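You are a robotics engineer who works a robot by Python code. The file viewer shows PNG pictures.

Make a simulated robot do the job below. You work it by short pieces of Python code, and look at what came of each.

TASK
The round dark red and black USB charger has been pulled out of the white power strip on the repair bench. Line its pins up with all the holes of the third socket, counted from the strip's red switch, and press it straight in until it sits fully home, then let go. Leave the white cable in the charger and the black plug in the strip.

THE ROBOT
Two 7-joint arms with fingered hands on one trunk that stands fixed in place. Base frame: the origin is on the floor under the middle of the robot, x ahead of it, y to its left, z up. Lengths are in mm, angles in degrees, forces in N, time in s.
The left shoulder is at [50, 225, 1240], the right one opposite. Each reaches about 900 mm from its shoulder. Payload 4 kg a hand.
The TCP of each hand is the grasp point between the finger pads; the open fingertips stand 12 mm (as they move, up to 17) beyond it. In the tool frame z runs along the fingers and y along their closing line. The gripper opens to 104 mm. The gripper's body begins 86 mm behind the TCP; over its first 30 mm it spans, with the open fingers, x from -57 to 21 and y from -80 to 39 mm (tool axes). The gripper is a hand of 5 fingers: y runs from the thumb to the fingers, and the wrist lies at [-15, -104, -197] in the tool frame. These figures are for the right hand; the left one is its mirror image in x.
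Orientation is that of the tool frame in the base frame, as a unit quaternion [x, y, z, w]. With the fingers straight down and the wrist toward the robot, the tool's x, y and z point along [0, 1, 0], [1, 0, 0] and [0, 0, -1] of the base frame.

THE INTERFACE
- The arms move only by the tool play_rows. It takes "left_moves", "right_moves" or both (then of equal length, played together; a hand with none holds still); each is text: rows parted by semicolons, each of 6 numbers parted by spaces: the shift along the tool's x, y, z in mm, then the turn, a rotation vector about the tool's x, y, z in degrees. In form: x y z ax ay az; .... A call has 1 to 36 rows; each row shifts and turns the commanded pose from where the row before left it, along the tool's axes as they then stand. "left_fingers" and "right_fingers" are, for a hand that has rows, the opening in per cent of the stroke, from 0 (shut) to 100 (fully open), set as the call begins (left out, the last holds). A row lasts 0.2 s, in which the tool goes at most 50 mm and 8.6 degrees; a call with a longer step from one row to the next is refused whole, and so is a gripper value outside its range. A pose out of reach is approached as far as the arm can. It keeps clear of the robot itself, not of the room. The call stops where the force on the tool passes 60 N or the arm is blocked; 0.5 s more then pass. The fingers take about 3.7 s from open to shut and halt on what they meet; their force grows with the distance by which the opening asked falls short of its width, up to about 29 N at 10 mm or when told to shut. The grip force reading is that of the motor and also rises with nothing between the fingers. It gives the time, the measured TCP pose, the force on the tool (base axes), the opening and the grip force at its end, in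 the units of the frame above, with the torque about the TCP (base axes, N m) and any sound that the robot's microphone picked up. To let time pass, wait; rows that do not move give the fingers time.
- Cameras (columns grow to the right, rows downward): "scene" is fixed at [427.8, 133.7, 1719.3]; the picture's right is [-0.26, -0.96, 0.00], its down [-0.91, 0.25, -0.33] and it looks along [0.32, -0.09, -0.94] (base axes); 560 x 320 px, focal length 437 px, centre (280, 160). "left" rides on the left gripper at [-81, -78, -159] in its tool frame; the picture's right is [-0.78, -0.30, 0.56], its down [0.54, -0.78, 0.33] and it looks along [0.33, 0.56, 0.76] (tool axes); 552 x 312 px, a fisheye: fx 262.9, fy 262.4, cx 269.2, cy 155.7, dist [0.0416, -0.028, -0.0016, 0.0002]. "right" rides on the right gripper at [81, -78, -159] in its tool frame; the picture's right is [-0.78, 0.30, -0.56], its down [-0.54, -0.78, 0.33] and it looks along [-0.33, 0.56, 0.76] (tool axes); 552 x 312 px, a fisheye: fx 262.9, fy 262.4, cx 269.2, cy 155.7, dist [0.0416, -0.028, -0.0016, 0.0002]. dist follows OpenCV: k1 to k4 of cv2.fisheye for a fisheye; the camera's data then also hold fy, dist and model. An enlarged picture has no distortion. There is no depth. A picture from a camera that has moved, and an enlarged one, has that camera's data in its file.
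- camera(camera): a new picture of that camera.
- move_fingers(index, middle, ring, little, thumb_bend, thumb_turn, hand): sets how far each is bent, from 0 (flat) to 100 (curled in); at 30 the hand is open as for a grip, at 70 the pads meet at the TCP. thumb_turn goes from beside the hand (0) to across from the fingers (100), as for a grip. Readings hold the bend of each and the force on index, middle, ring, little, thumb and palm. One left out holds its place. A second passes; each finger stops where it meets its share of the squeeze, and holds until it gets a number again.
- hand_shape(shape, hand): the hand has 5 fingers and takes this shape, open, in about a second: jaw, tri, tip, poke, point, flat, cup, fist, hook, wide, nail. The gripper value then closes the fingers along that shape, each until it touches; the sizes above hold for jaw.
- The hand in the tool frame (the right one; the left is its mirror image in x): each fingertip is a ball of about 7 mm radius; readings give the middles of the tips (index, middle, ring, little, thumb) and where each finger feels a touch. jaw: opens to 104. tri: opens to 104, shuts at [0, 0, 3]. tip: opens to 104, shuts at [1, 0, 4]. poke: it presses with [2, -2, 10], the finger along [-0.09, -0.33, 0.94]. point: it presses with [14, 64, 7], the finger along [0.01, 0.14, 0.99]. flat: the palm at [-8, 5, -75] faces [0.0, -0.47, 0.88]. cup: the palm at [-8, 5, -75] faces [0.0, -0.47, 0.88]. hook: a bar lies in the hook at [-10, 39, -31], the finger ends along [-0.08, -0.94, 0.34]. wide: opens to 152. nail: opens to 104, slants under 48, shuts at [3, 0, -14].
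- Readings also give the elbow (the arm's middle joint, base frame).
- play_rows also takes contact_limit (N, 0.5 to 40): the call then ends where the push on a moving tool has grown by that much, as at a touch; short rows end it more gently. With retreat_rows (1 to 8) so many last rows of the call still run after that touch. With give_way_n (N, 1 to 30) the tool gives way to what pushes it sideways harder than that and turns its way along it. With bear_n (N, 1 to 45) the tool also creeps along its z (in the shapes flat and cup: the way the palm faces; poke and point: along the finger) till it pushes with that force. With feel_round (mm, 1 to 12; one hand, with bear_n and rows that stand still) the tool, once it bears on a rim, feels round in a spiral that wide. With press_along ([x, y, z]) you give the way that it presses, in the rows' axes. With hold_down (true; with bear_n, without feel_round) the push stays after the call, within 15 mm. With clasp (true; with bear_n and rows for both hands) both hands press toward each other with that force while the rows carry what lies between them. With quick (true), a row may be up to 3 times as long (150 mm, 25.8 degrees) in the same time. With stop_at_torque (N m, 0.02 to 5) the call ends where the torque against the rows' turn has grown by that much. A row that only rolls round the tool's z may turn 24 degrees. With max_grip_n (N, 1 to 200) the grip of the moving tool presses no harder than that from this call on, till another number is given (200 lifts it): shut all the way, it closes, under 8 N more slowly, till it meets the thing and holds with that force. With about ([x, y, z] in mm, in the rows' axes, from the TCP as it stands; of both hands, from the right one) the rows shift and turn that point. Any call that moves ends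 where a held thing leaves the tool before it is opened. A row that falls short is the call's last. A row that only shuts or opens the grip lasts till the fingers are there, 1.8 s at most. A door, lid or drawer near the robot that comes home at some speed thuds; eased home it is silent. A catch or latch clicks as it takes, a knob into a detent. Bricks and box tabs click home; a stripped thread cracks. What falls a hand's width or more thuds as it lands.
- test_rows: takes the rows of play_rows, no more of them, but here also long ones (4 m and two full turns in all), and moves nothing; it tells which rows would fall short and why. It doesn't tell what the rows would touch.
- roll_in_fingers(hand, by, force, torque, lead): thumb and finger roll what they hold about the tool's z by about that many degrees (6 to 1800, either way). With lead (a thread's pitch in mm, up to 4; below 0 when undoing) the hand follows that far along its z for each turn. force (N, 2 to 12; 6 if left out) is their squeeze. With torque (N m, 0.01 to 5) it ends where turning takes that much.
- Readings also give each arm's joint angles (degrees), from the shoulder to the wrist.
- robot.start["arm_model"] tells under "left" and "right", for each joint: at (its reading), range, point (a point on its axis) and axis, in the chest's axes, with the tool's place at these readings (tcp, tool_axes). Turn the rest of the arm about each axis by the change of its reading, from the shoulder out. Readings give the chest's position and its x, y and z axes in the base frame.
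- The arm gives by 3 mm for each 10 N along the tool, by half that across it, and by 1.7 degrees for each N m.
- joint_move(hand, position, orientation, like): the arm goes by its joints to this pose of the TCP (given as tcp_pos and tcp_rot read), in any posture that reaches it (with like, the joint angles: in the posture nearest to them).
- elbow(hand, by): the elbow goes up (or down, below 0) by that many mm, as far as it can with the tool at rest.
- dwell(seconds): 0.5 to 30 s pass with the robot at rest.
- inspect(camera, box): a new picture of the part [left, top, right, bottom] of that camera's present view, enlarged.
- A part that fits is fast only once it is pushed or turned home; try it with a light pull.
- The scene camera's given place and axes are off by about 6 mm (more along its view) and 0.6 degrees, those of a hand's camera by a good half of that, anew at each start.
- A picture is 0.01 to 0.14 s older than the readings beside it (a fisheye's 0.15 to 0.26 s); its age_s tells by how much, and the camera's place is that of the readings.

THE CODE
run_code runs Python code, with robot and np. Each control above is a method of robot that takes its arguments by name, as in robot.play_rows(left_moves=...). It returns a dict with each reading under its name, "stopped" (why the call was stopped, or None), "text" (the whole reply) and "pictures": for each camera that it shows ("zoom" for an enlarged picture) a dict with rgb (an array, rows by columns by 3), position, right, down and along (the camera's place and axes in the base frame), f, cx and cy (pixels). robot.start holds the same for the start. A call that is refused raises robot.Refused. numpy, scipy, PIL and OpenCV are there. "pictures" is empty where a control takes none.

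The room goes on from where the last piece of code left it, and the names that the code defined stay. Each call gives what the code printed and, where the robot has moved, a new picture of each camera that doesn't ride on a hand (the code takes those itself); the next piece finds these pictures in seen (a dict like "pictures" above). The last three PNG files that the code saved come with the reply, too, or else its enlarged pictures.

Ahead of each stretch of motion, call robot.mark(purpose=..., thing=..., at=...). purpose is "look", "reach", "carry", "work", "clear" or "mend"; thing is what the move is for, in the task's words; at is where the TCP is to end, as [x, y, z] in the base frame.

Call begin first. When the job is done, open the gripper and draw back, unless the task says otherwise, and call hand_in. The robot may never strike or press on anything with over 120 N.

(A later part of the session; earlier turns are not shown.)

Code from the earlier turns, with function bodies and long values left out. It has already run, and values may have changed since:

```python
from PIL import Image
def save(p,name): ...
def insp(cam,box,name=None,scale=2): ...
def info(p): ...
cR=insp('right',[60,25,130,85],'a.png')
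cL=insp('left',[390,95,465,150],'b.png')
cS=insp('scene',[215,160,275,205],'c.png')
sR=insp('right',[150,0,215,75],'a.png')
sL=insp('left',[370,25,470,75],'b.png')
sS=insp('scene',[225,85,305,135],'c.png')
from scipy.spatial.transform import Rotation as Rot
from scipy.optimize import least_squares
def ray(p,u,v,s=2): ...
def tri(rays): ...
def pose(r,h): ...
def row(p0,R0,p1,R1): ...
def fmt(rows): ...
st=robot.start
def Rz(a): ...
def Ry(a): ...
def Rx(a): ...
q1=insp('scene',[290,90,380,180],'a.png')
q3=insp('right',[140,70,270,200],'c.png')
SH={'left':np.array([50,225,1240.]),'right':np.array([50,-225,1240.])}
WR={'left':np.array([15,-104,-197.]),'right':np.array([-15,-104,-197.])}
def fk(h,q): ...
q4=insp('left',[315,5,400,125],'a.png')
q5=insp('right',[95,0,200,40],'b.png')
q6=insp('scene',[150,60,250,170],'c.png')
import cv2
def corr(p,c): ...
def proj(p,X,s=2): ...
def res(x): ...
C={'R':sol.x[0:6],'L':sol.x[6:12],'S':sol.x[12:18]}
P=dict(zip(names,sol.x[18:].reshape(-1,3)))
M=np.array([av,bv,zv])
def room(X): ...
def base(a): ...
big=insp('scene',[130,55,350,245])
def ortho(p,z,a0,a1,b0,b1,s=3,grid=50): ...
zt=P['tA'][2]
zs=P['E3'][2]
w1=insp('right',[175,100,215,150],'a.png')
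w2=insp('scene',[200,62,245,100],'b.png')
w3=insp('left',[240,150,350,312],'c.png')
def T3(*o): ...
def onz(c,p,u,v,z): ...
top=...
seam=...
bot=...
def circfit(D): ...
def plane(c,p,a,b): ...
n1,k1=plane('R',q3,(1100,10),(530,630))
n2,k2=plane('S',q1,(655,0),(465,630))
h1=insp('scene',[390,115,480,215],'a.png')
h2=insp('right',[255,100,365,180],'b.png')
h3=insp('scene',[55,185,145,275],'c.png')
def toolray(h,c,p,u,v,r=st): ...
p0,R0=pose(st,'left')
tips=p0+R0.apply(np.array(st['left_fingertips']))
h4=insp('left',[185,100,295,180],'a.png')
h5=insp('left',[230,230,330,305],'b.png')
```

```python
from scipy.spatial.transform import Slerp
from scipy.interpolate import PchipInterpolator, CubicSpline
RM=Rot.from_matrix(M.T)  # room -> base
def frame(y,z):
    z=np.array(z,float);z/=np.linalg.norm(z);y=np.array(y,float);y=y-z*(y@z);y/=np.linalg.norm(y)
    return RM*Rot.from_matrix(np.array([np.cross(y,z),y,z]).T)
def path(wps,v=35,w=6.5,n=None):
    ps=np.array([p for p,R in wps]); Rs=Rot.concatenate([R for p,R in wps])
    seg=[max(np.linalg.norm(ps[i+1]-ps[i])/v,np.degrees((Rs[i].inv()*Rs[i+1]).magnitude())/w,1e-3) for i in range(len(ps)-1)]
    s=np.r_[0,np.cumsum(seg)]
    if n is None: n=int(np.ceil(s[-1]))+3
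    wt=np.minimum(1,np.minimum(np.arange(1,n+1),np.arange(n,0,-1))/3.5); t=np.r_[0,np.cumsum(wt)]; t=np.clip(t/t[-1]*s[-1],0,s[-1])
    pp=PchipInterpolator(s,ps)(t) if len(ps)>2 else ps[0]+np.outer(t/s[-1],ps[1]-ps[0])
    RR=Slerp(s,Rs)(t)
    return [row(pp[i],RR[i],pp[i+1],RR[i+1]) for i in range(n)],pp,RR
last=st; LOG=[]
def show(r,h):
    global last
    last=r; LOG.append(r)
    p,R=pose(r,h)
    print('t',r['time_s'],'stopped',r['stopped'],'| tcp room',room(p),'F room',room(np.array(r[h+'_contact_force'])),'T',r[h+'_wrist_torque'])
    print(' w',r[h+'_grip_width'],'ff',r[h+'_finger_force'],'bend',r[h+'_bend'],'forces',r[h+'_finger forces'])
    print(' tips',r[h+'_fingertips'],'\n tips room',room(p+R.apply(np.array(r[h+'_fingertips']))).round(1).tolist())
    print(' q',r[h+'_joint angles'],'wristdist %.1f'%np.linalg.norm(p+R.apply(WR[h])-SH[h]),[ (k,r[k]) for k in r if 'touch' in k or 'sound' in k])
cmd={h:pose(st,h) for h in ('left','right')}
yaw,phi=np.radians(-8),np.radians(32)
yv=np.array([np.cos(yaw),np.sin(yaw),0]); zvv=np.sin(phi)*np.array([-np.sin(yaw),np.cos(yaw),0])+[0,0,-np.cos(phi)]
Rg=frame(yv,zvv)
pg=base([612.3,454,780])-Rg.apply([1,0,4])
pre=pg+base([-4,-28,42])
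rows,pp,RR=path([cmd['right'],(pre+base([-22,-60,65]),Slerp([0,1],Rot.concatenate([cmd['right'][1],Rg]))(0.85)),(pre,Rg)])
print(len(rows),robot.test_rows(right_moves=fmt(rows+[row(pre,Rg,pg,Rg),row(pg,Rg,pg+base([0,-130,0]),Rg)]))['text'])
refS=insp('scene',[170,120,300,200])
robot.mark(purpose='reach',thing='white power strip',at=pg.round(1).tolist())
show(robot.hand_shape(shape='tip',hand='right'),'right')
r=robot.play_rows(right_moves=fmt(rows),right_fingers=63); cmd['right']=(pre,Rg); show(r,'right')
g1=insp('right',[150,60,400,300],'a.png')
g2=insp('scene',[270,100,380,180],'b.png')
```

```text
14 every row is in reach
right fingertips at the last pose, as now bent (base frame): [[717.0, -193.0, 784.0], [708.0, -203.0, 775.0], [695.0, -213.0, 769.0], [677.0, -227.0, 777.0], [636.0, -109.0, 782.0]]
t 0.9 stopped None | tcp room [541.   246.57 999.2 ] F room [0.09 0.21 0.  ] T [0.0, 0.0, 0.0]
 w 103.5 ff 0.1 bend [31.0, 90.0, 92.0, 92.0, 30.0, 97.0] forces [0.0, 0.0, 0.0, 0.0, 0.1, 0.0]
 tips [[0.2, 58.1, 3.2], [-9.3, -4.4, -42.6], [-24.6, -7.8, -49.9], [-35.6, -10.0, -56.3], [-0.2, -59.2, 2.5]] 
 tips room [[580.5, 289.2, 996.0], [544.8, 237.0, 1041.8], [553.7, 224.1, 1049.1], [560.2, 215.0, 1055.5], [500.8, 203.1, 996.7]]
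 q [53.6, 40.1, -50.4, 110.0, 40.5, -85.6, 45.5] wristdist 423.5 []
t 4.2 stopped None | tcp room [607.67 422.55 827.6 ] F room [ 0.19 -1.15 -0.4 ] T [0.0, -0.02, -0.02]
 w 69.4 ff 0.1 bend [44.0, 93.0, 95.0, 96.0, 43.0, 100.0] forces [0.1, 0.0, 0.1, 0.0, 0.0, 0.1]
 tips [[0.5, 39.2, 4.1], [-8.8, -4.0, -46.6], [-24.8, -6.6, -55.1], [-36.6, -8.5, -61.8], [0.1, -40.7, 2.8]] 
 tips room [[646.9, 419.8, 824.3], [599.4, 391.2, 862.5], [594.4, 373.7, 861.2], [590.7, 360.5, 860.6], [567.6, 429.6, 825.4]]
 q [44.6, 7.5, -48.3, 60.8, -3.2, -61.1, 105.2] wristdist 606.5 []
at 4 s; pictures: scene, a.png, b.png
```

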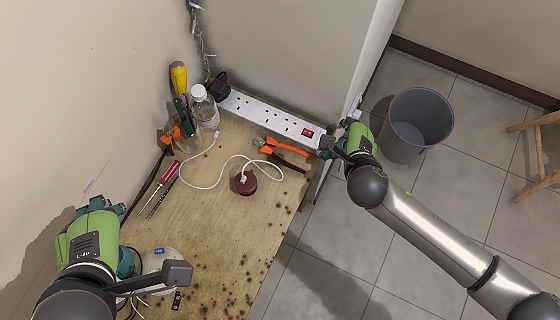

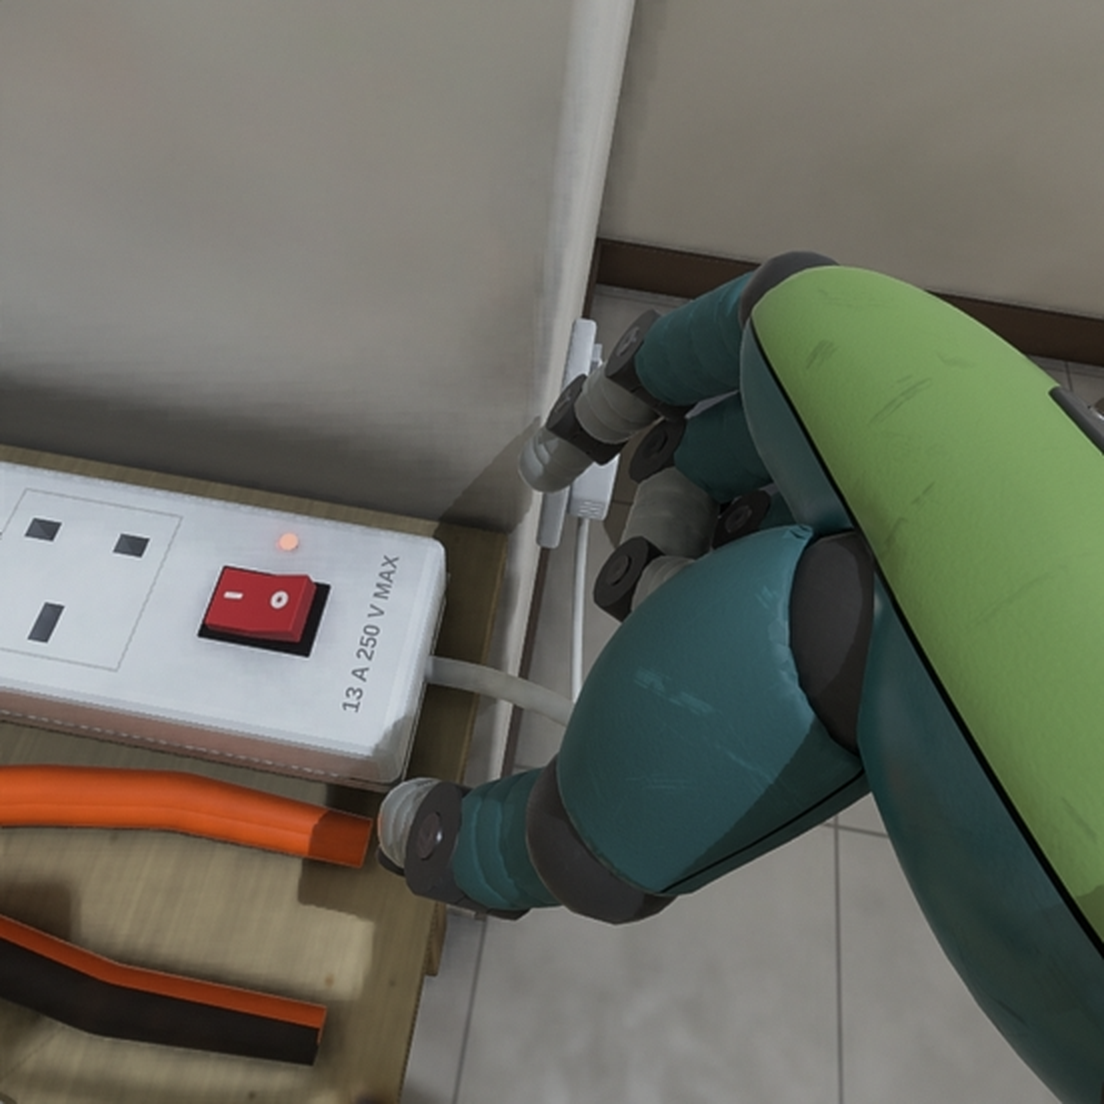

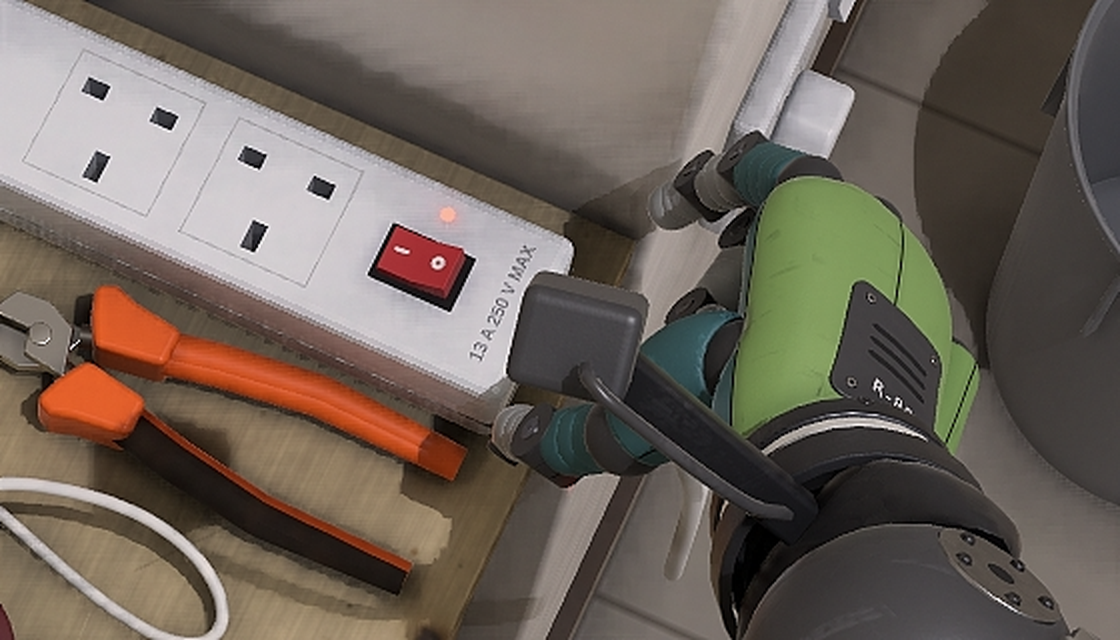

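```python
# hand camera corrections expressed in the camera's own frame
def camR(p): return np.array([p['right'],p['down'],p['along']])
CC={'R':np.r_[camR(sR)@C['R'][:3],camR(sR)@C['R'][3:]],'L':np.r_[camR(sL)@C['L'][:3],camR(sL)@C['L'][3:]],'S':np.r_[camR(sS)@C['S'][:3],camR(sS)@C['S'][3:]]}
def cc(c,p,K=None):
    k=(K or CC)[c]; A=camR(p); return corr(p,np.r_[A.T@k[:3],A.T@k[3:]])
def T3(*o):
    X,e=tri([ray(cc(c,p),u,v) for c,p,u,v in o]); return room(X),np.array(e)
def onz(c,p,u,v,z):
    o,d=ray(cc(c,p),u,v); return room(o+d*(z-o[2])/d[2])
for k,uv in {'E1':(46,622),'L1':(43,529),'R1':(131,545)}.items(): print(k,onz('R',g1,*uv,zs),room(P[k]))
print('LED',T3(('R',g1,289,541),('R',q3,555,185)),onz('R',g1,289,541,zs),onz('S',g2,447,214,zs))
print('index tip',T3(('R',g1,546,464),('S',g2,671,208)))
n=insp('scene',[170,120,300,200])
d=cv2.GaussianBlur(n['rgb'].astype(np.float32)-refS['rgb'],(0,0),1.2)
Image.fromarray(np.clip(128+d*8,0,255).astype(np.uint8)).resize((1120,640)).save('a.png')
```

```text
E1 [601.58 528.95 789.56] [600.89 524.69 789.58]
L1 [623.95 539.93 789.56] [623.12 535.76 789.58]
R1 [623.84 517.87 789.56] [623.01 513.62 789.59]
LED (array([637.23, 484.31, 779.26]), array([0.13, 0.13])) [632.11 481.33 789.56] [631.34 477.5  789.56]
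index tip (array([650.23, 420.67, 814.39]), array([1.84, 1.84]))
at 4 s; pictures: a.png
```

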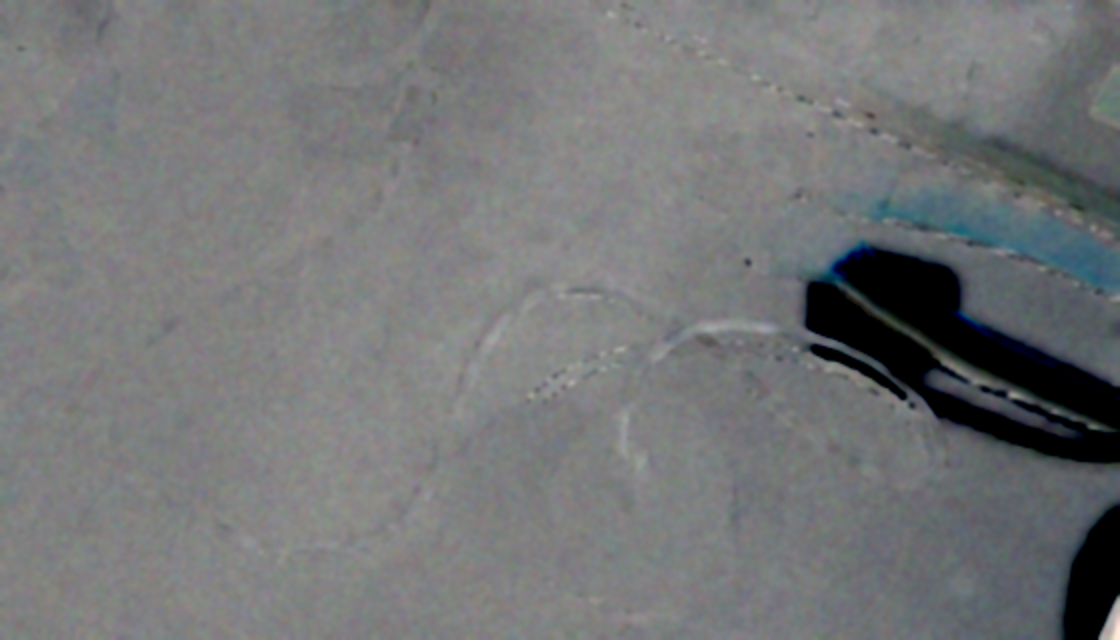

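```python
pg=pg+base([1.2,2.5,0])
mid=pg+base([-0.5,-8,22])
rows,_,_=path([cmd['right'],(mid,Rg),(pg,Rg)],v=6,n=12)
r=robot.play_rows(right_moves=fmt(rows),right_fingers=63,contact_limit=5); show(r,'right'); cmd['right']=(pg,Rg)
g3=insp('right',[150,60,400,300],'a.png')
g4=insp('scene',[270,100,380,180],'b.png')
```

```text
t 7.2 stopped None | tcp room [612.66 453.51 784.7 ] F room [-2.05  0.09  0.8 ] T [-0.07, -0.03, -0.04]
 w 66.1 ff 0.1 bend [45.0, 93.0, 95.0, 96.0, 43.0, 100.0] forces [2.1, 0.0, 0.0, 0.1, 0.0, 0.0]
 tips [[1.1, 38.0, 4.1], [-8.8, -4.0, -46.6], [-24.8, -6.6, -55.1], [-36.6, -8.5, -61.8], [0.1, -40.7, 2.8]] 
 tips room [[650.7, 451.5, 781.8], [604.4, 422.1, 819.5], [599.4, 404.6, 818.2], [595.7, 391.4, 817.6], [572.5, 460.5, 782.4]]
 q [48.4, -0.4, -48.8, 41.1, -6.8, -50.0, 108.5] wristdist 650.9 [('right_touch', [[4.9, 53.0, -35.8], None, None, None, None])]
at 7 s; pictures: scene, a.png, b.png
```

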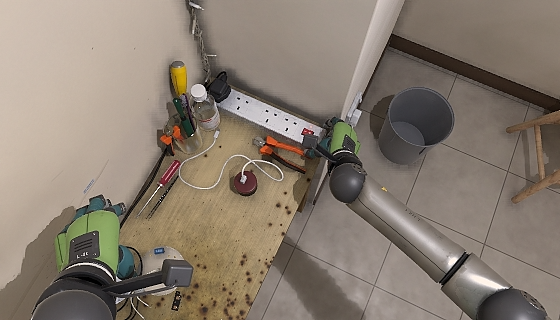

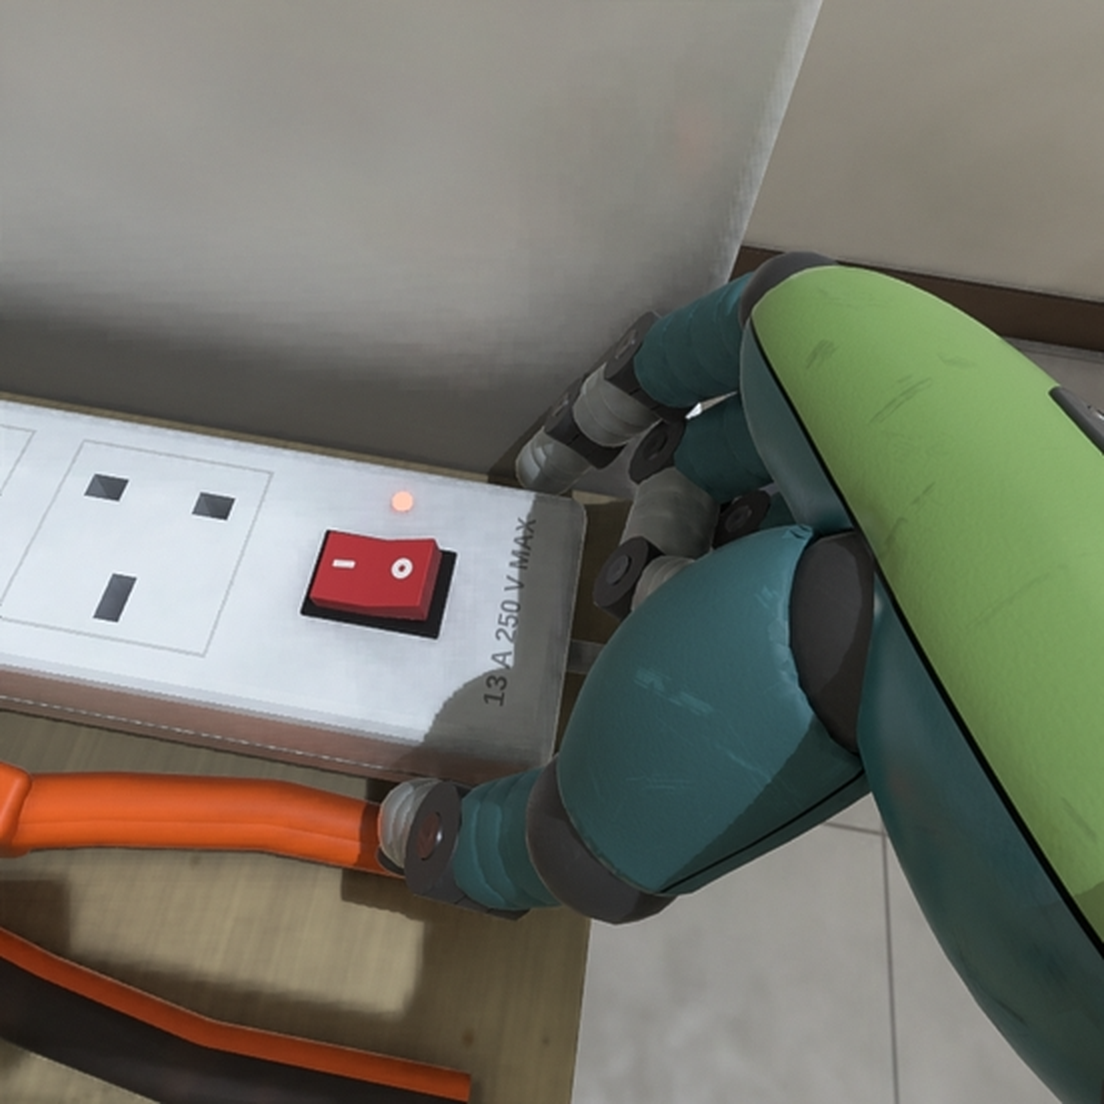

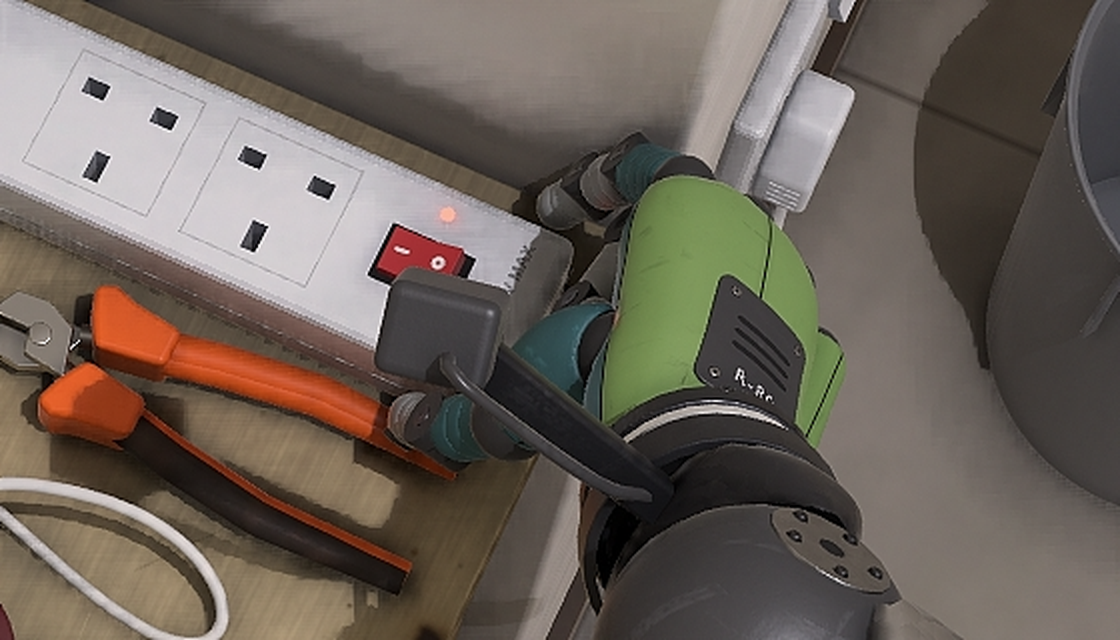

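```python
LED=onz('S',g2,447,214,zs)
def shiftfit(c,p,pts):
    f=lambda x: np.ravel([proj(cc(c,p),base(np.array(X)+x))-uv for X,uv in pts])
    s=least_squares(f,[0,0,0]); return s.x,np.abs(s.fun).max()
g5=insp('right',[40,90,260,260],'a.png')
print(proj(cc('R',g5),[P[k] for k in ('E3','L3','R3','E2','L2','R2','E1','L1','R1')]))
print(shiftfit('R',g3,[(room(P['E1']),(115,597)),(room(P['L1']),(106,487)),(room(P['R1']),(214,506)),(LED,(402,501))]))
print(shiftfit('R',g1,[(room(P['E1']),(46,622)),(room(P['L1']),(43,529)),(room(P['R1']),(131,545)),(LED,(289,541))]))
```

```text
[[192.56 488.96]
 [221.78 397.99]
 [314.93 414.31]
 [533.72 551.09]
 [541.27 454.53]
 [636.87 471.49]
 [771.4  594.2 ]
 [762.42 493.18]
 [861.3  511.07]]
(array([-3.07,  1.51,  1.46]), np.float64(0.6113393430779865))
(array([0.22, 3.56, 1.31]), np.float64(0.4432439920540219))
at 7 s; pictures: a.png
```

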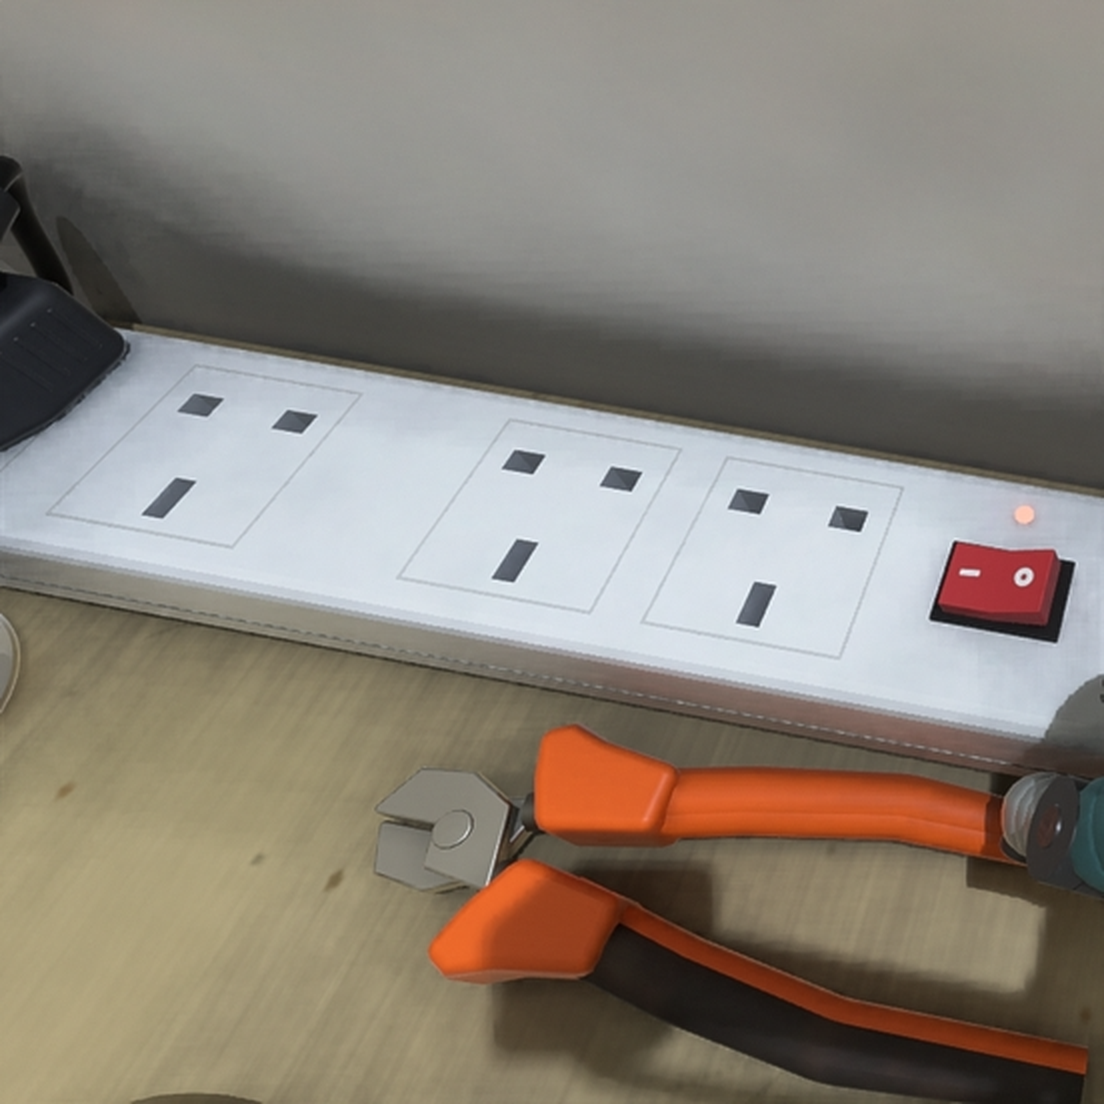

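```python
pg2=pg+base([-2.5,2,-1.5])
rows=[row(pg,Rg,pg2,Rg)]+[np.zeros(6)]*5
r=robot.play_rows(right_moves=fmt(rows),right_fingers=0); show(r,'right'); cmd['right']=(pg2,Rg)
g6=insp('scene',[200,70,340,165],'a.png')
if 48<r['right_grip_width']<60:
    robot.mark(purpose='work',thing='white power strip',at=(pg2+base([0,-15,0])).round(1).tolist())
    pg3=pg2+base([0,-15,0])
    rows=[row(pg2,Rg,pg3,Rg)/8]*8
    r=robot.play_rows(right_moves=fmt(rows),contact_limit=10); show(r,'right'); print(r['text'][:400])
    g7=insp('scene',[200,70,340,165],'b.png')
    g8=insp('right',[150,60,400,300],'c.png')
```

```text
t 9.1 stopped None | tcp room [609.32 455.26 782.9 ] F room [0.27 0.76 1.3 ] T [0.16, 0.12, 0.26]
 w 42.6 ff 28.6 bend [54.0, 100.0, 100.0, 100.0, 55.0, 100.0] forces [27.7, 0.0, 0.0, 0.0, 29.3, 0.0]
 tips [[0.1, 27.1, 3.5], [-8.9, -3.1, -58.0], [-24.2, -5.4, -64.1], [-36.0, -6.2, -70.2], [0.3, -36.6, 3.4]] 
 tips room [[636.4, 453.7, 779.8], [601.6, 417.7, 827.4], [597.2, 401.9, 824.5], [594.7, 388.9, 823.4], [573.3, 462.0, 780.4]]
 q [48.4, -0.6, -48.7, 40.8, -6.5, -49.7, 108.2] wristdist 651.4 [('right_touch', [[-0.6, 24.5, 3.1], None, None, None, [-0.2, -32.0, 4.8]])]
at 9 s; pictures: scene, a.png
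```

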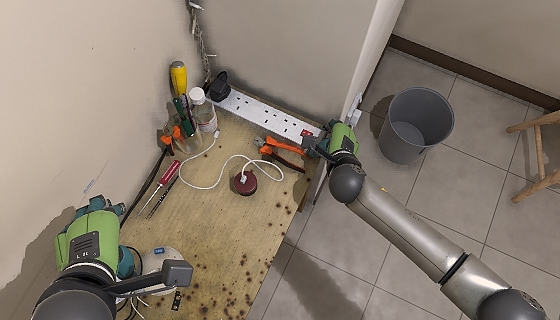

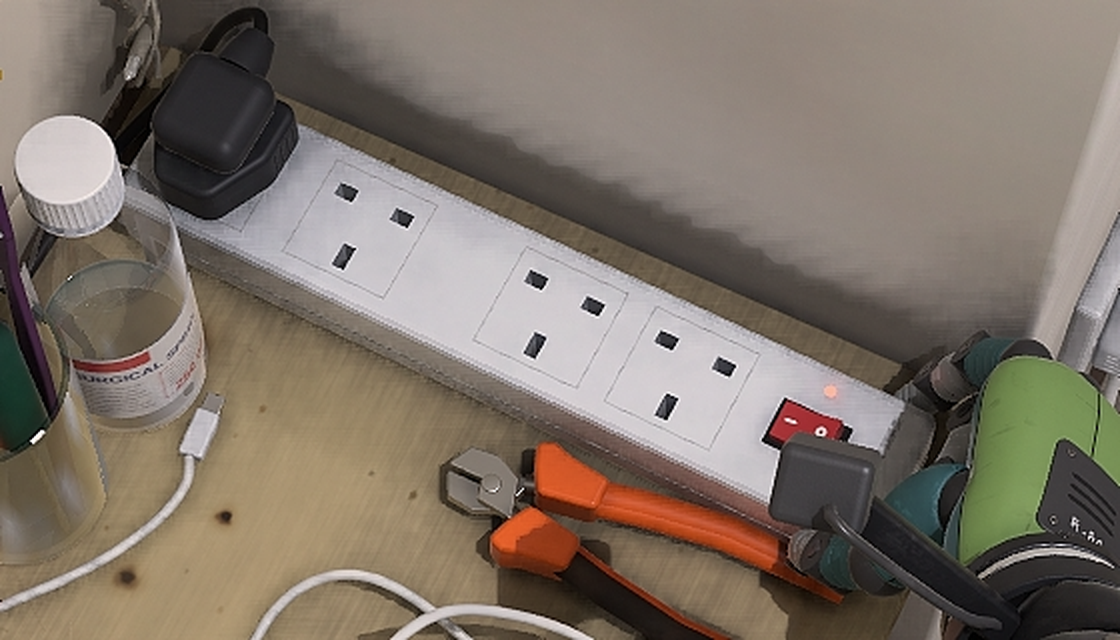

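```python
sS2=insp('scene',[225,85,305,135])
q6b=insp('scene',[150,60,250,170])
q4b=insp('left',[315,5,400,125],'a.png')
im=np.vstack([q6['rgb'],q6b['rgb']]); Image.fromarray(im).resize((1120,1280),Image.LANCZOS).save('b.png')
big2=insp('scene',[130,55,350,245])
Image.fromarray(np.hstack([ortho(cc('S',big),zs,480,700,400,800,2.6),ortho(cc('S',big2),zs,480,700,400,800,2.6)])).save('c.png')
for k,uv in {'E3':(344,256),'L3':(346,191),'R3':(402,216),'E1':(666,406),'L1':(666,340),'R1':(723,367)}.items(): print(k,onz('S',g6,*uv,zs),room(P[k]))
```

```text
E3 [600.76 650.78 789.56] [600.9  649.8  789.56]
L3 [623.3  661.61 789.56] [623.04 660.73 789.6 ]
R3 [623.17 639.6  789.56] [623.08 638.72 789.58]
E1 [598.32 526.04 789.56] [600.89 524.69 789.58]
L1 [620.5  536.51 789.56] [623.12 535.76 789.58]
R1 [619.86 514.59 789.56] [623.01 513.62 789.59]
at 9 s; pictures: a.png, b.png, c.png
```

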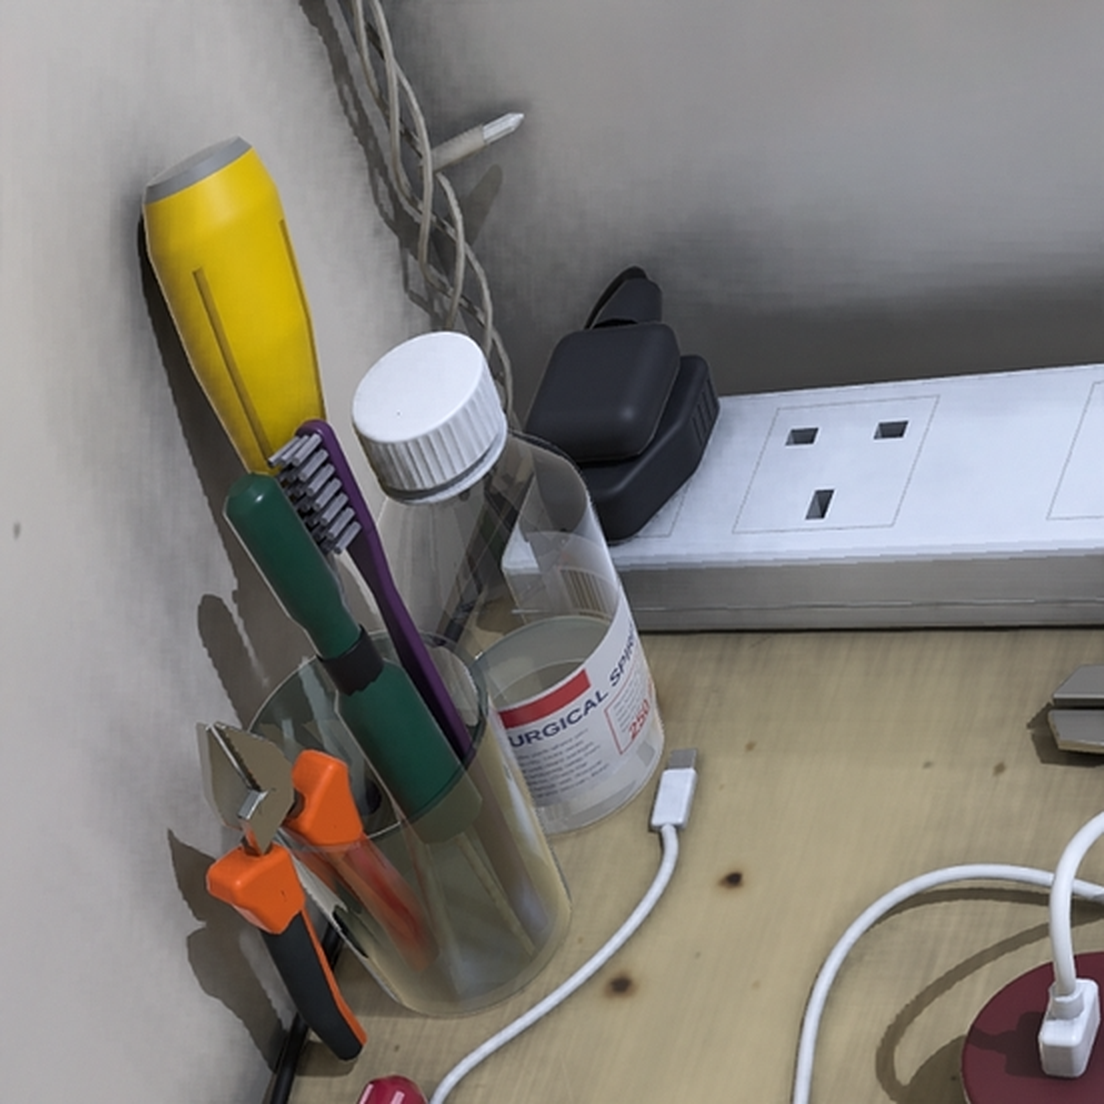

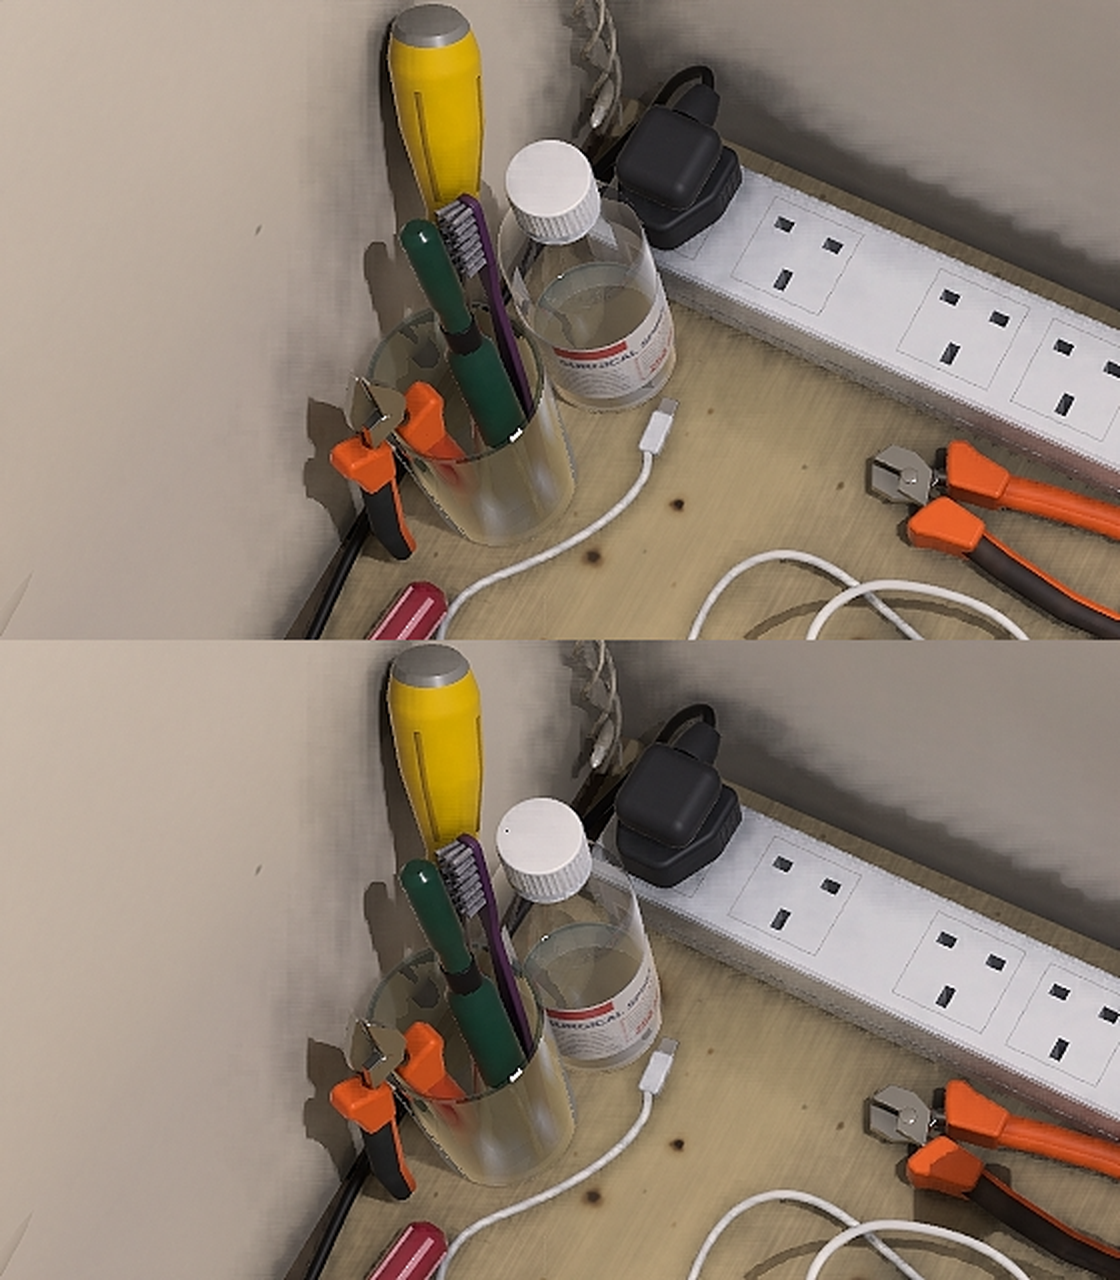

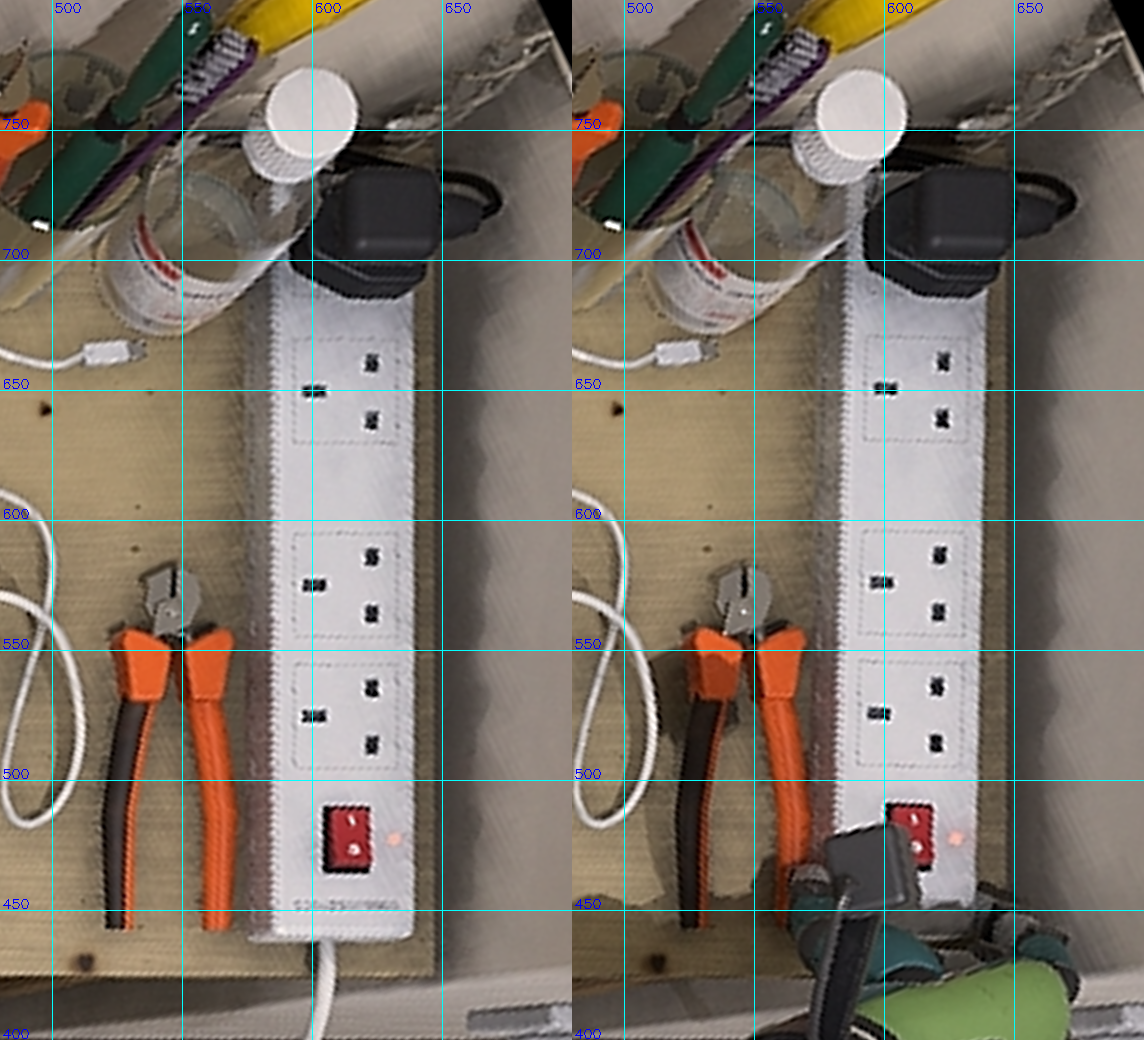

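```python
w3b=insp('left',[240,150,350,312])
w2b=insp('scene',[200,62,245,100])
Image.fromarray(np.hstack([w3['rgb'],w3b['rgb']])).save('a.png')
Image.fromarray(np.vstack([w2['rgb'],w2b['rgb']])).resize((1120,1280),Image.LANCZOS).save('b.png')
g8=insp('right',[150,60,400,300],'c.png')
```

```text
at 9 s; pictures: a.png, b.png, c.png
```

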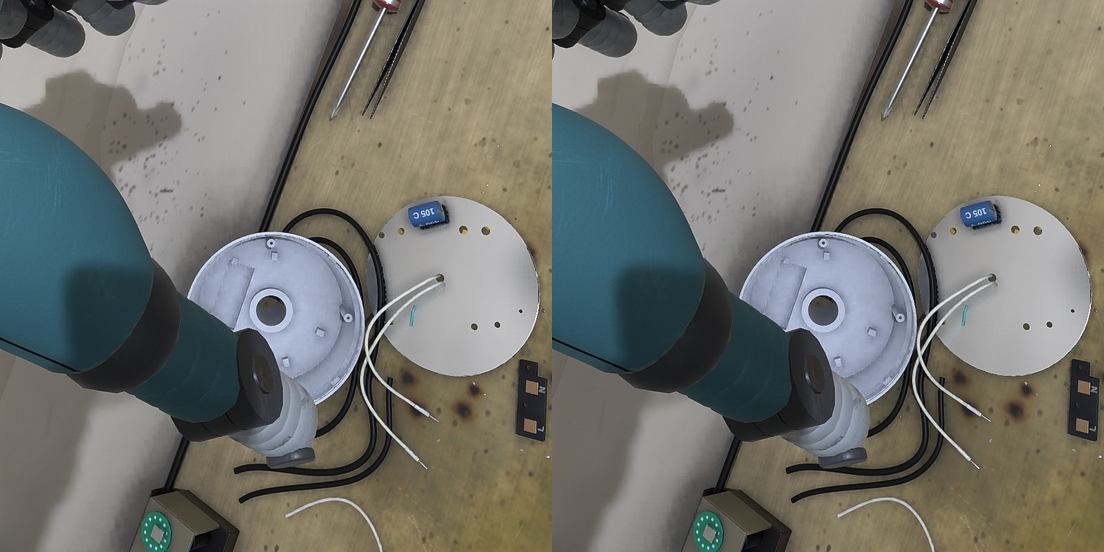

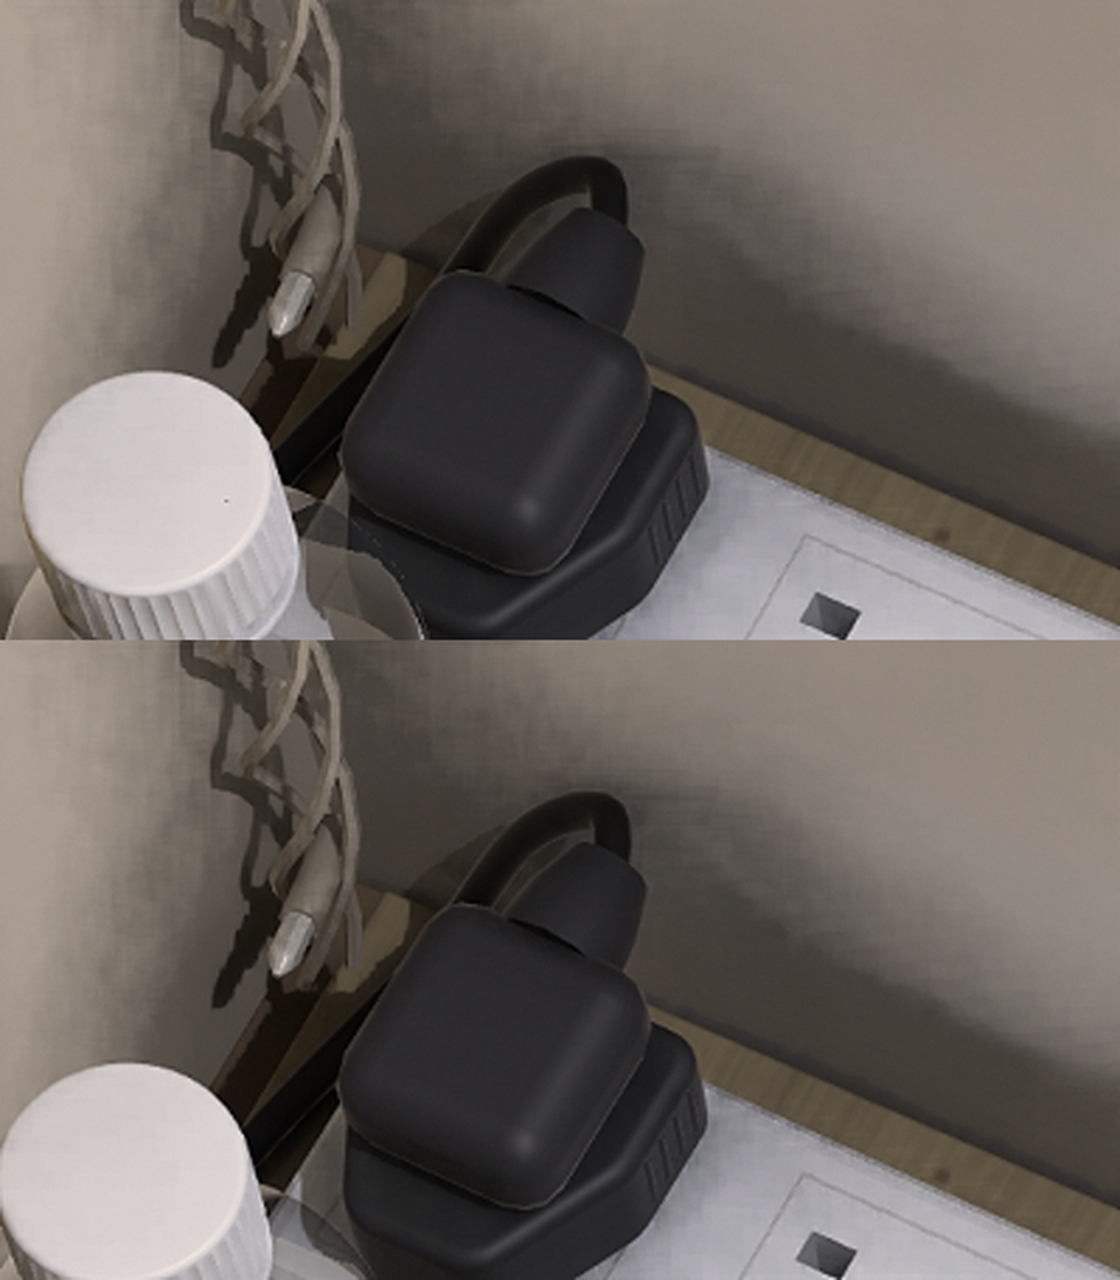

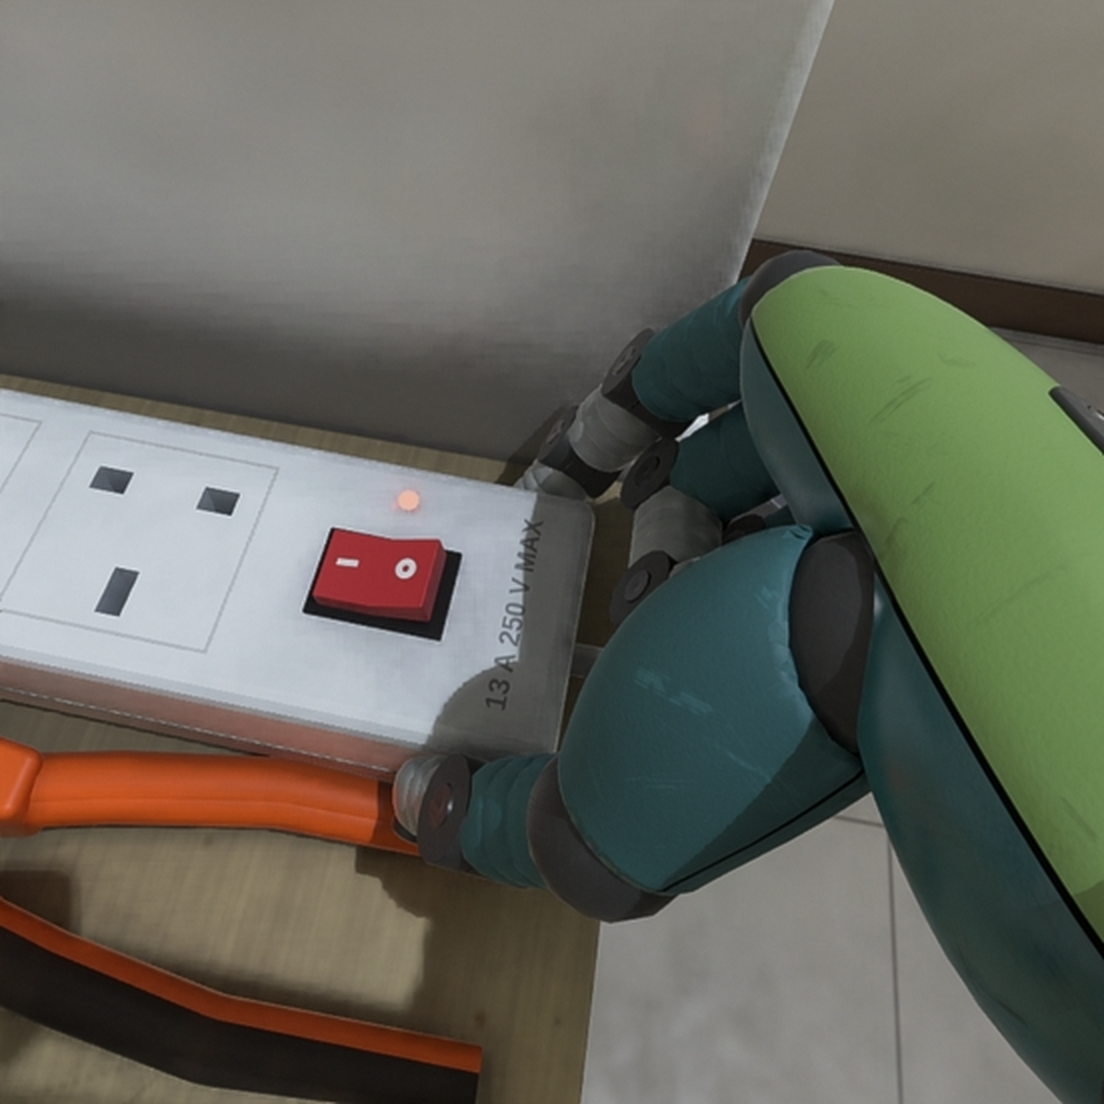

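```python
pull=150
robot.mark(purpose='work',thing='white power strip',at=(pg2+base([0,-pull,0])).round(1).tolist())
pg3=pg2+base([0,-60,0])
rows=[row(pg2,Rg,pg3,Rg)/12]*12
r=robot.play_rows(right_moves=fmt(rows),contact_limit=12); show(r,'right')
if not r['stopped']: cmd['right']=(pg3,Rg)
g7=insp('scene',[170,55,370,185],'a.png')
q4b=insp('left',[315,5,400,125],'b.png')
g8=insp('right',[150,60,400,300],'c.png')
```

```text
t 11.8 stopped None | tcp room [609.71 396.15 783.  ] F room [-0.85  2.69  2.5 ] T [0.05, 0.01, 0.18]
 w 41.9 ff 29.3 bend [54.0, 100.0, 100.0, 100.0, 55.0, 100.0] forces [28.1, 0.0, 0.0, 0.0, 28.8, 0.0]
 tips [[0.1, 27.1, 3.5], [-8.9, -2.3, -58.8], [-25.0, -3.8, -64.9], [-36.5, -5.3, -71.5], [-0.6, -35.5, 2.8]] 
 tips room [[636.8, 394.5, 780.1], [602.4, 358.0, 828.1], [598.7, 341.5, 824.7], [595.4, 328.5, 824.2], [574.6, 401.8, 780.3]]
 q [40.8, 9.9, -48.8, 60.1, -4.8, -56.2, 107.4] wristdist 608.1 [('right_touch', [[-0.5, 23.8, 3.0], None, None, None, [-0.6, -31.3, 3.4]])]
at 12 s; pictures: scene, a.png, b.png, c.png
```

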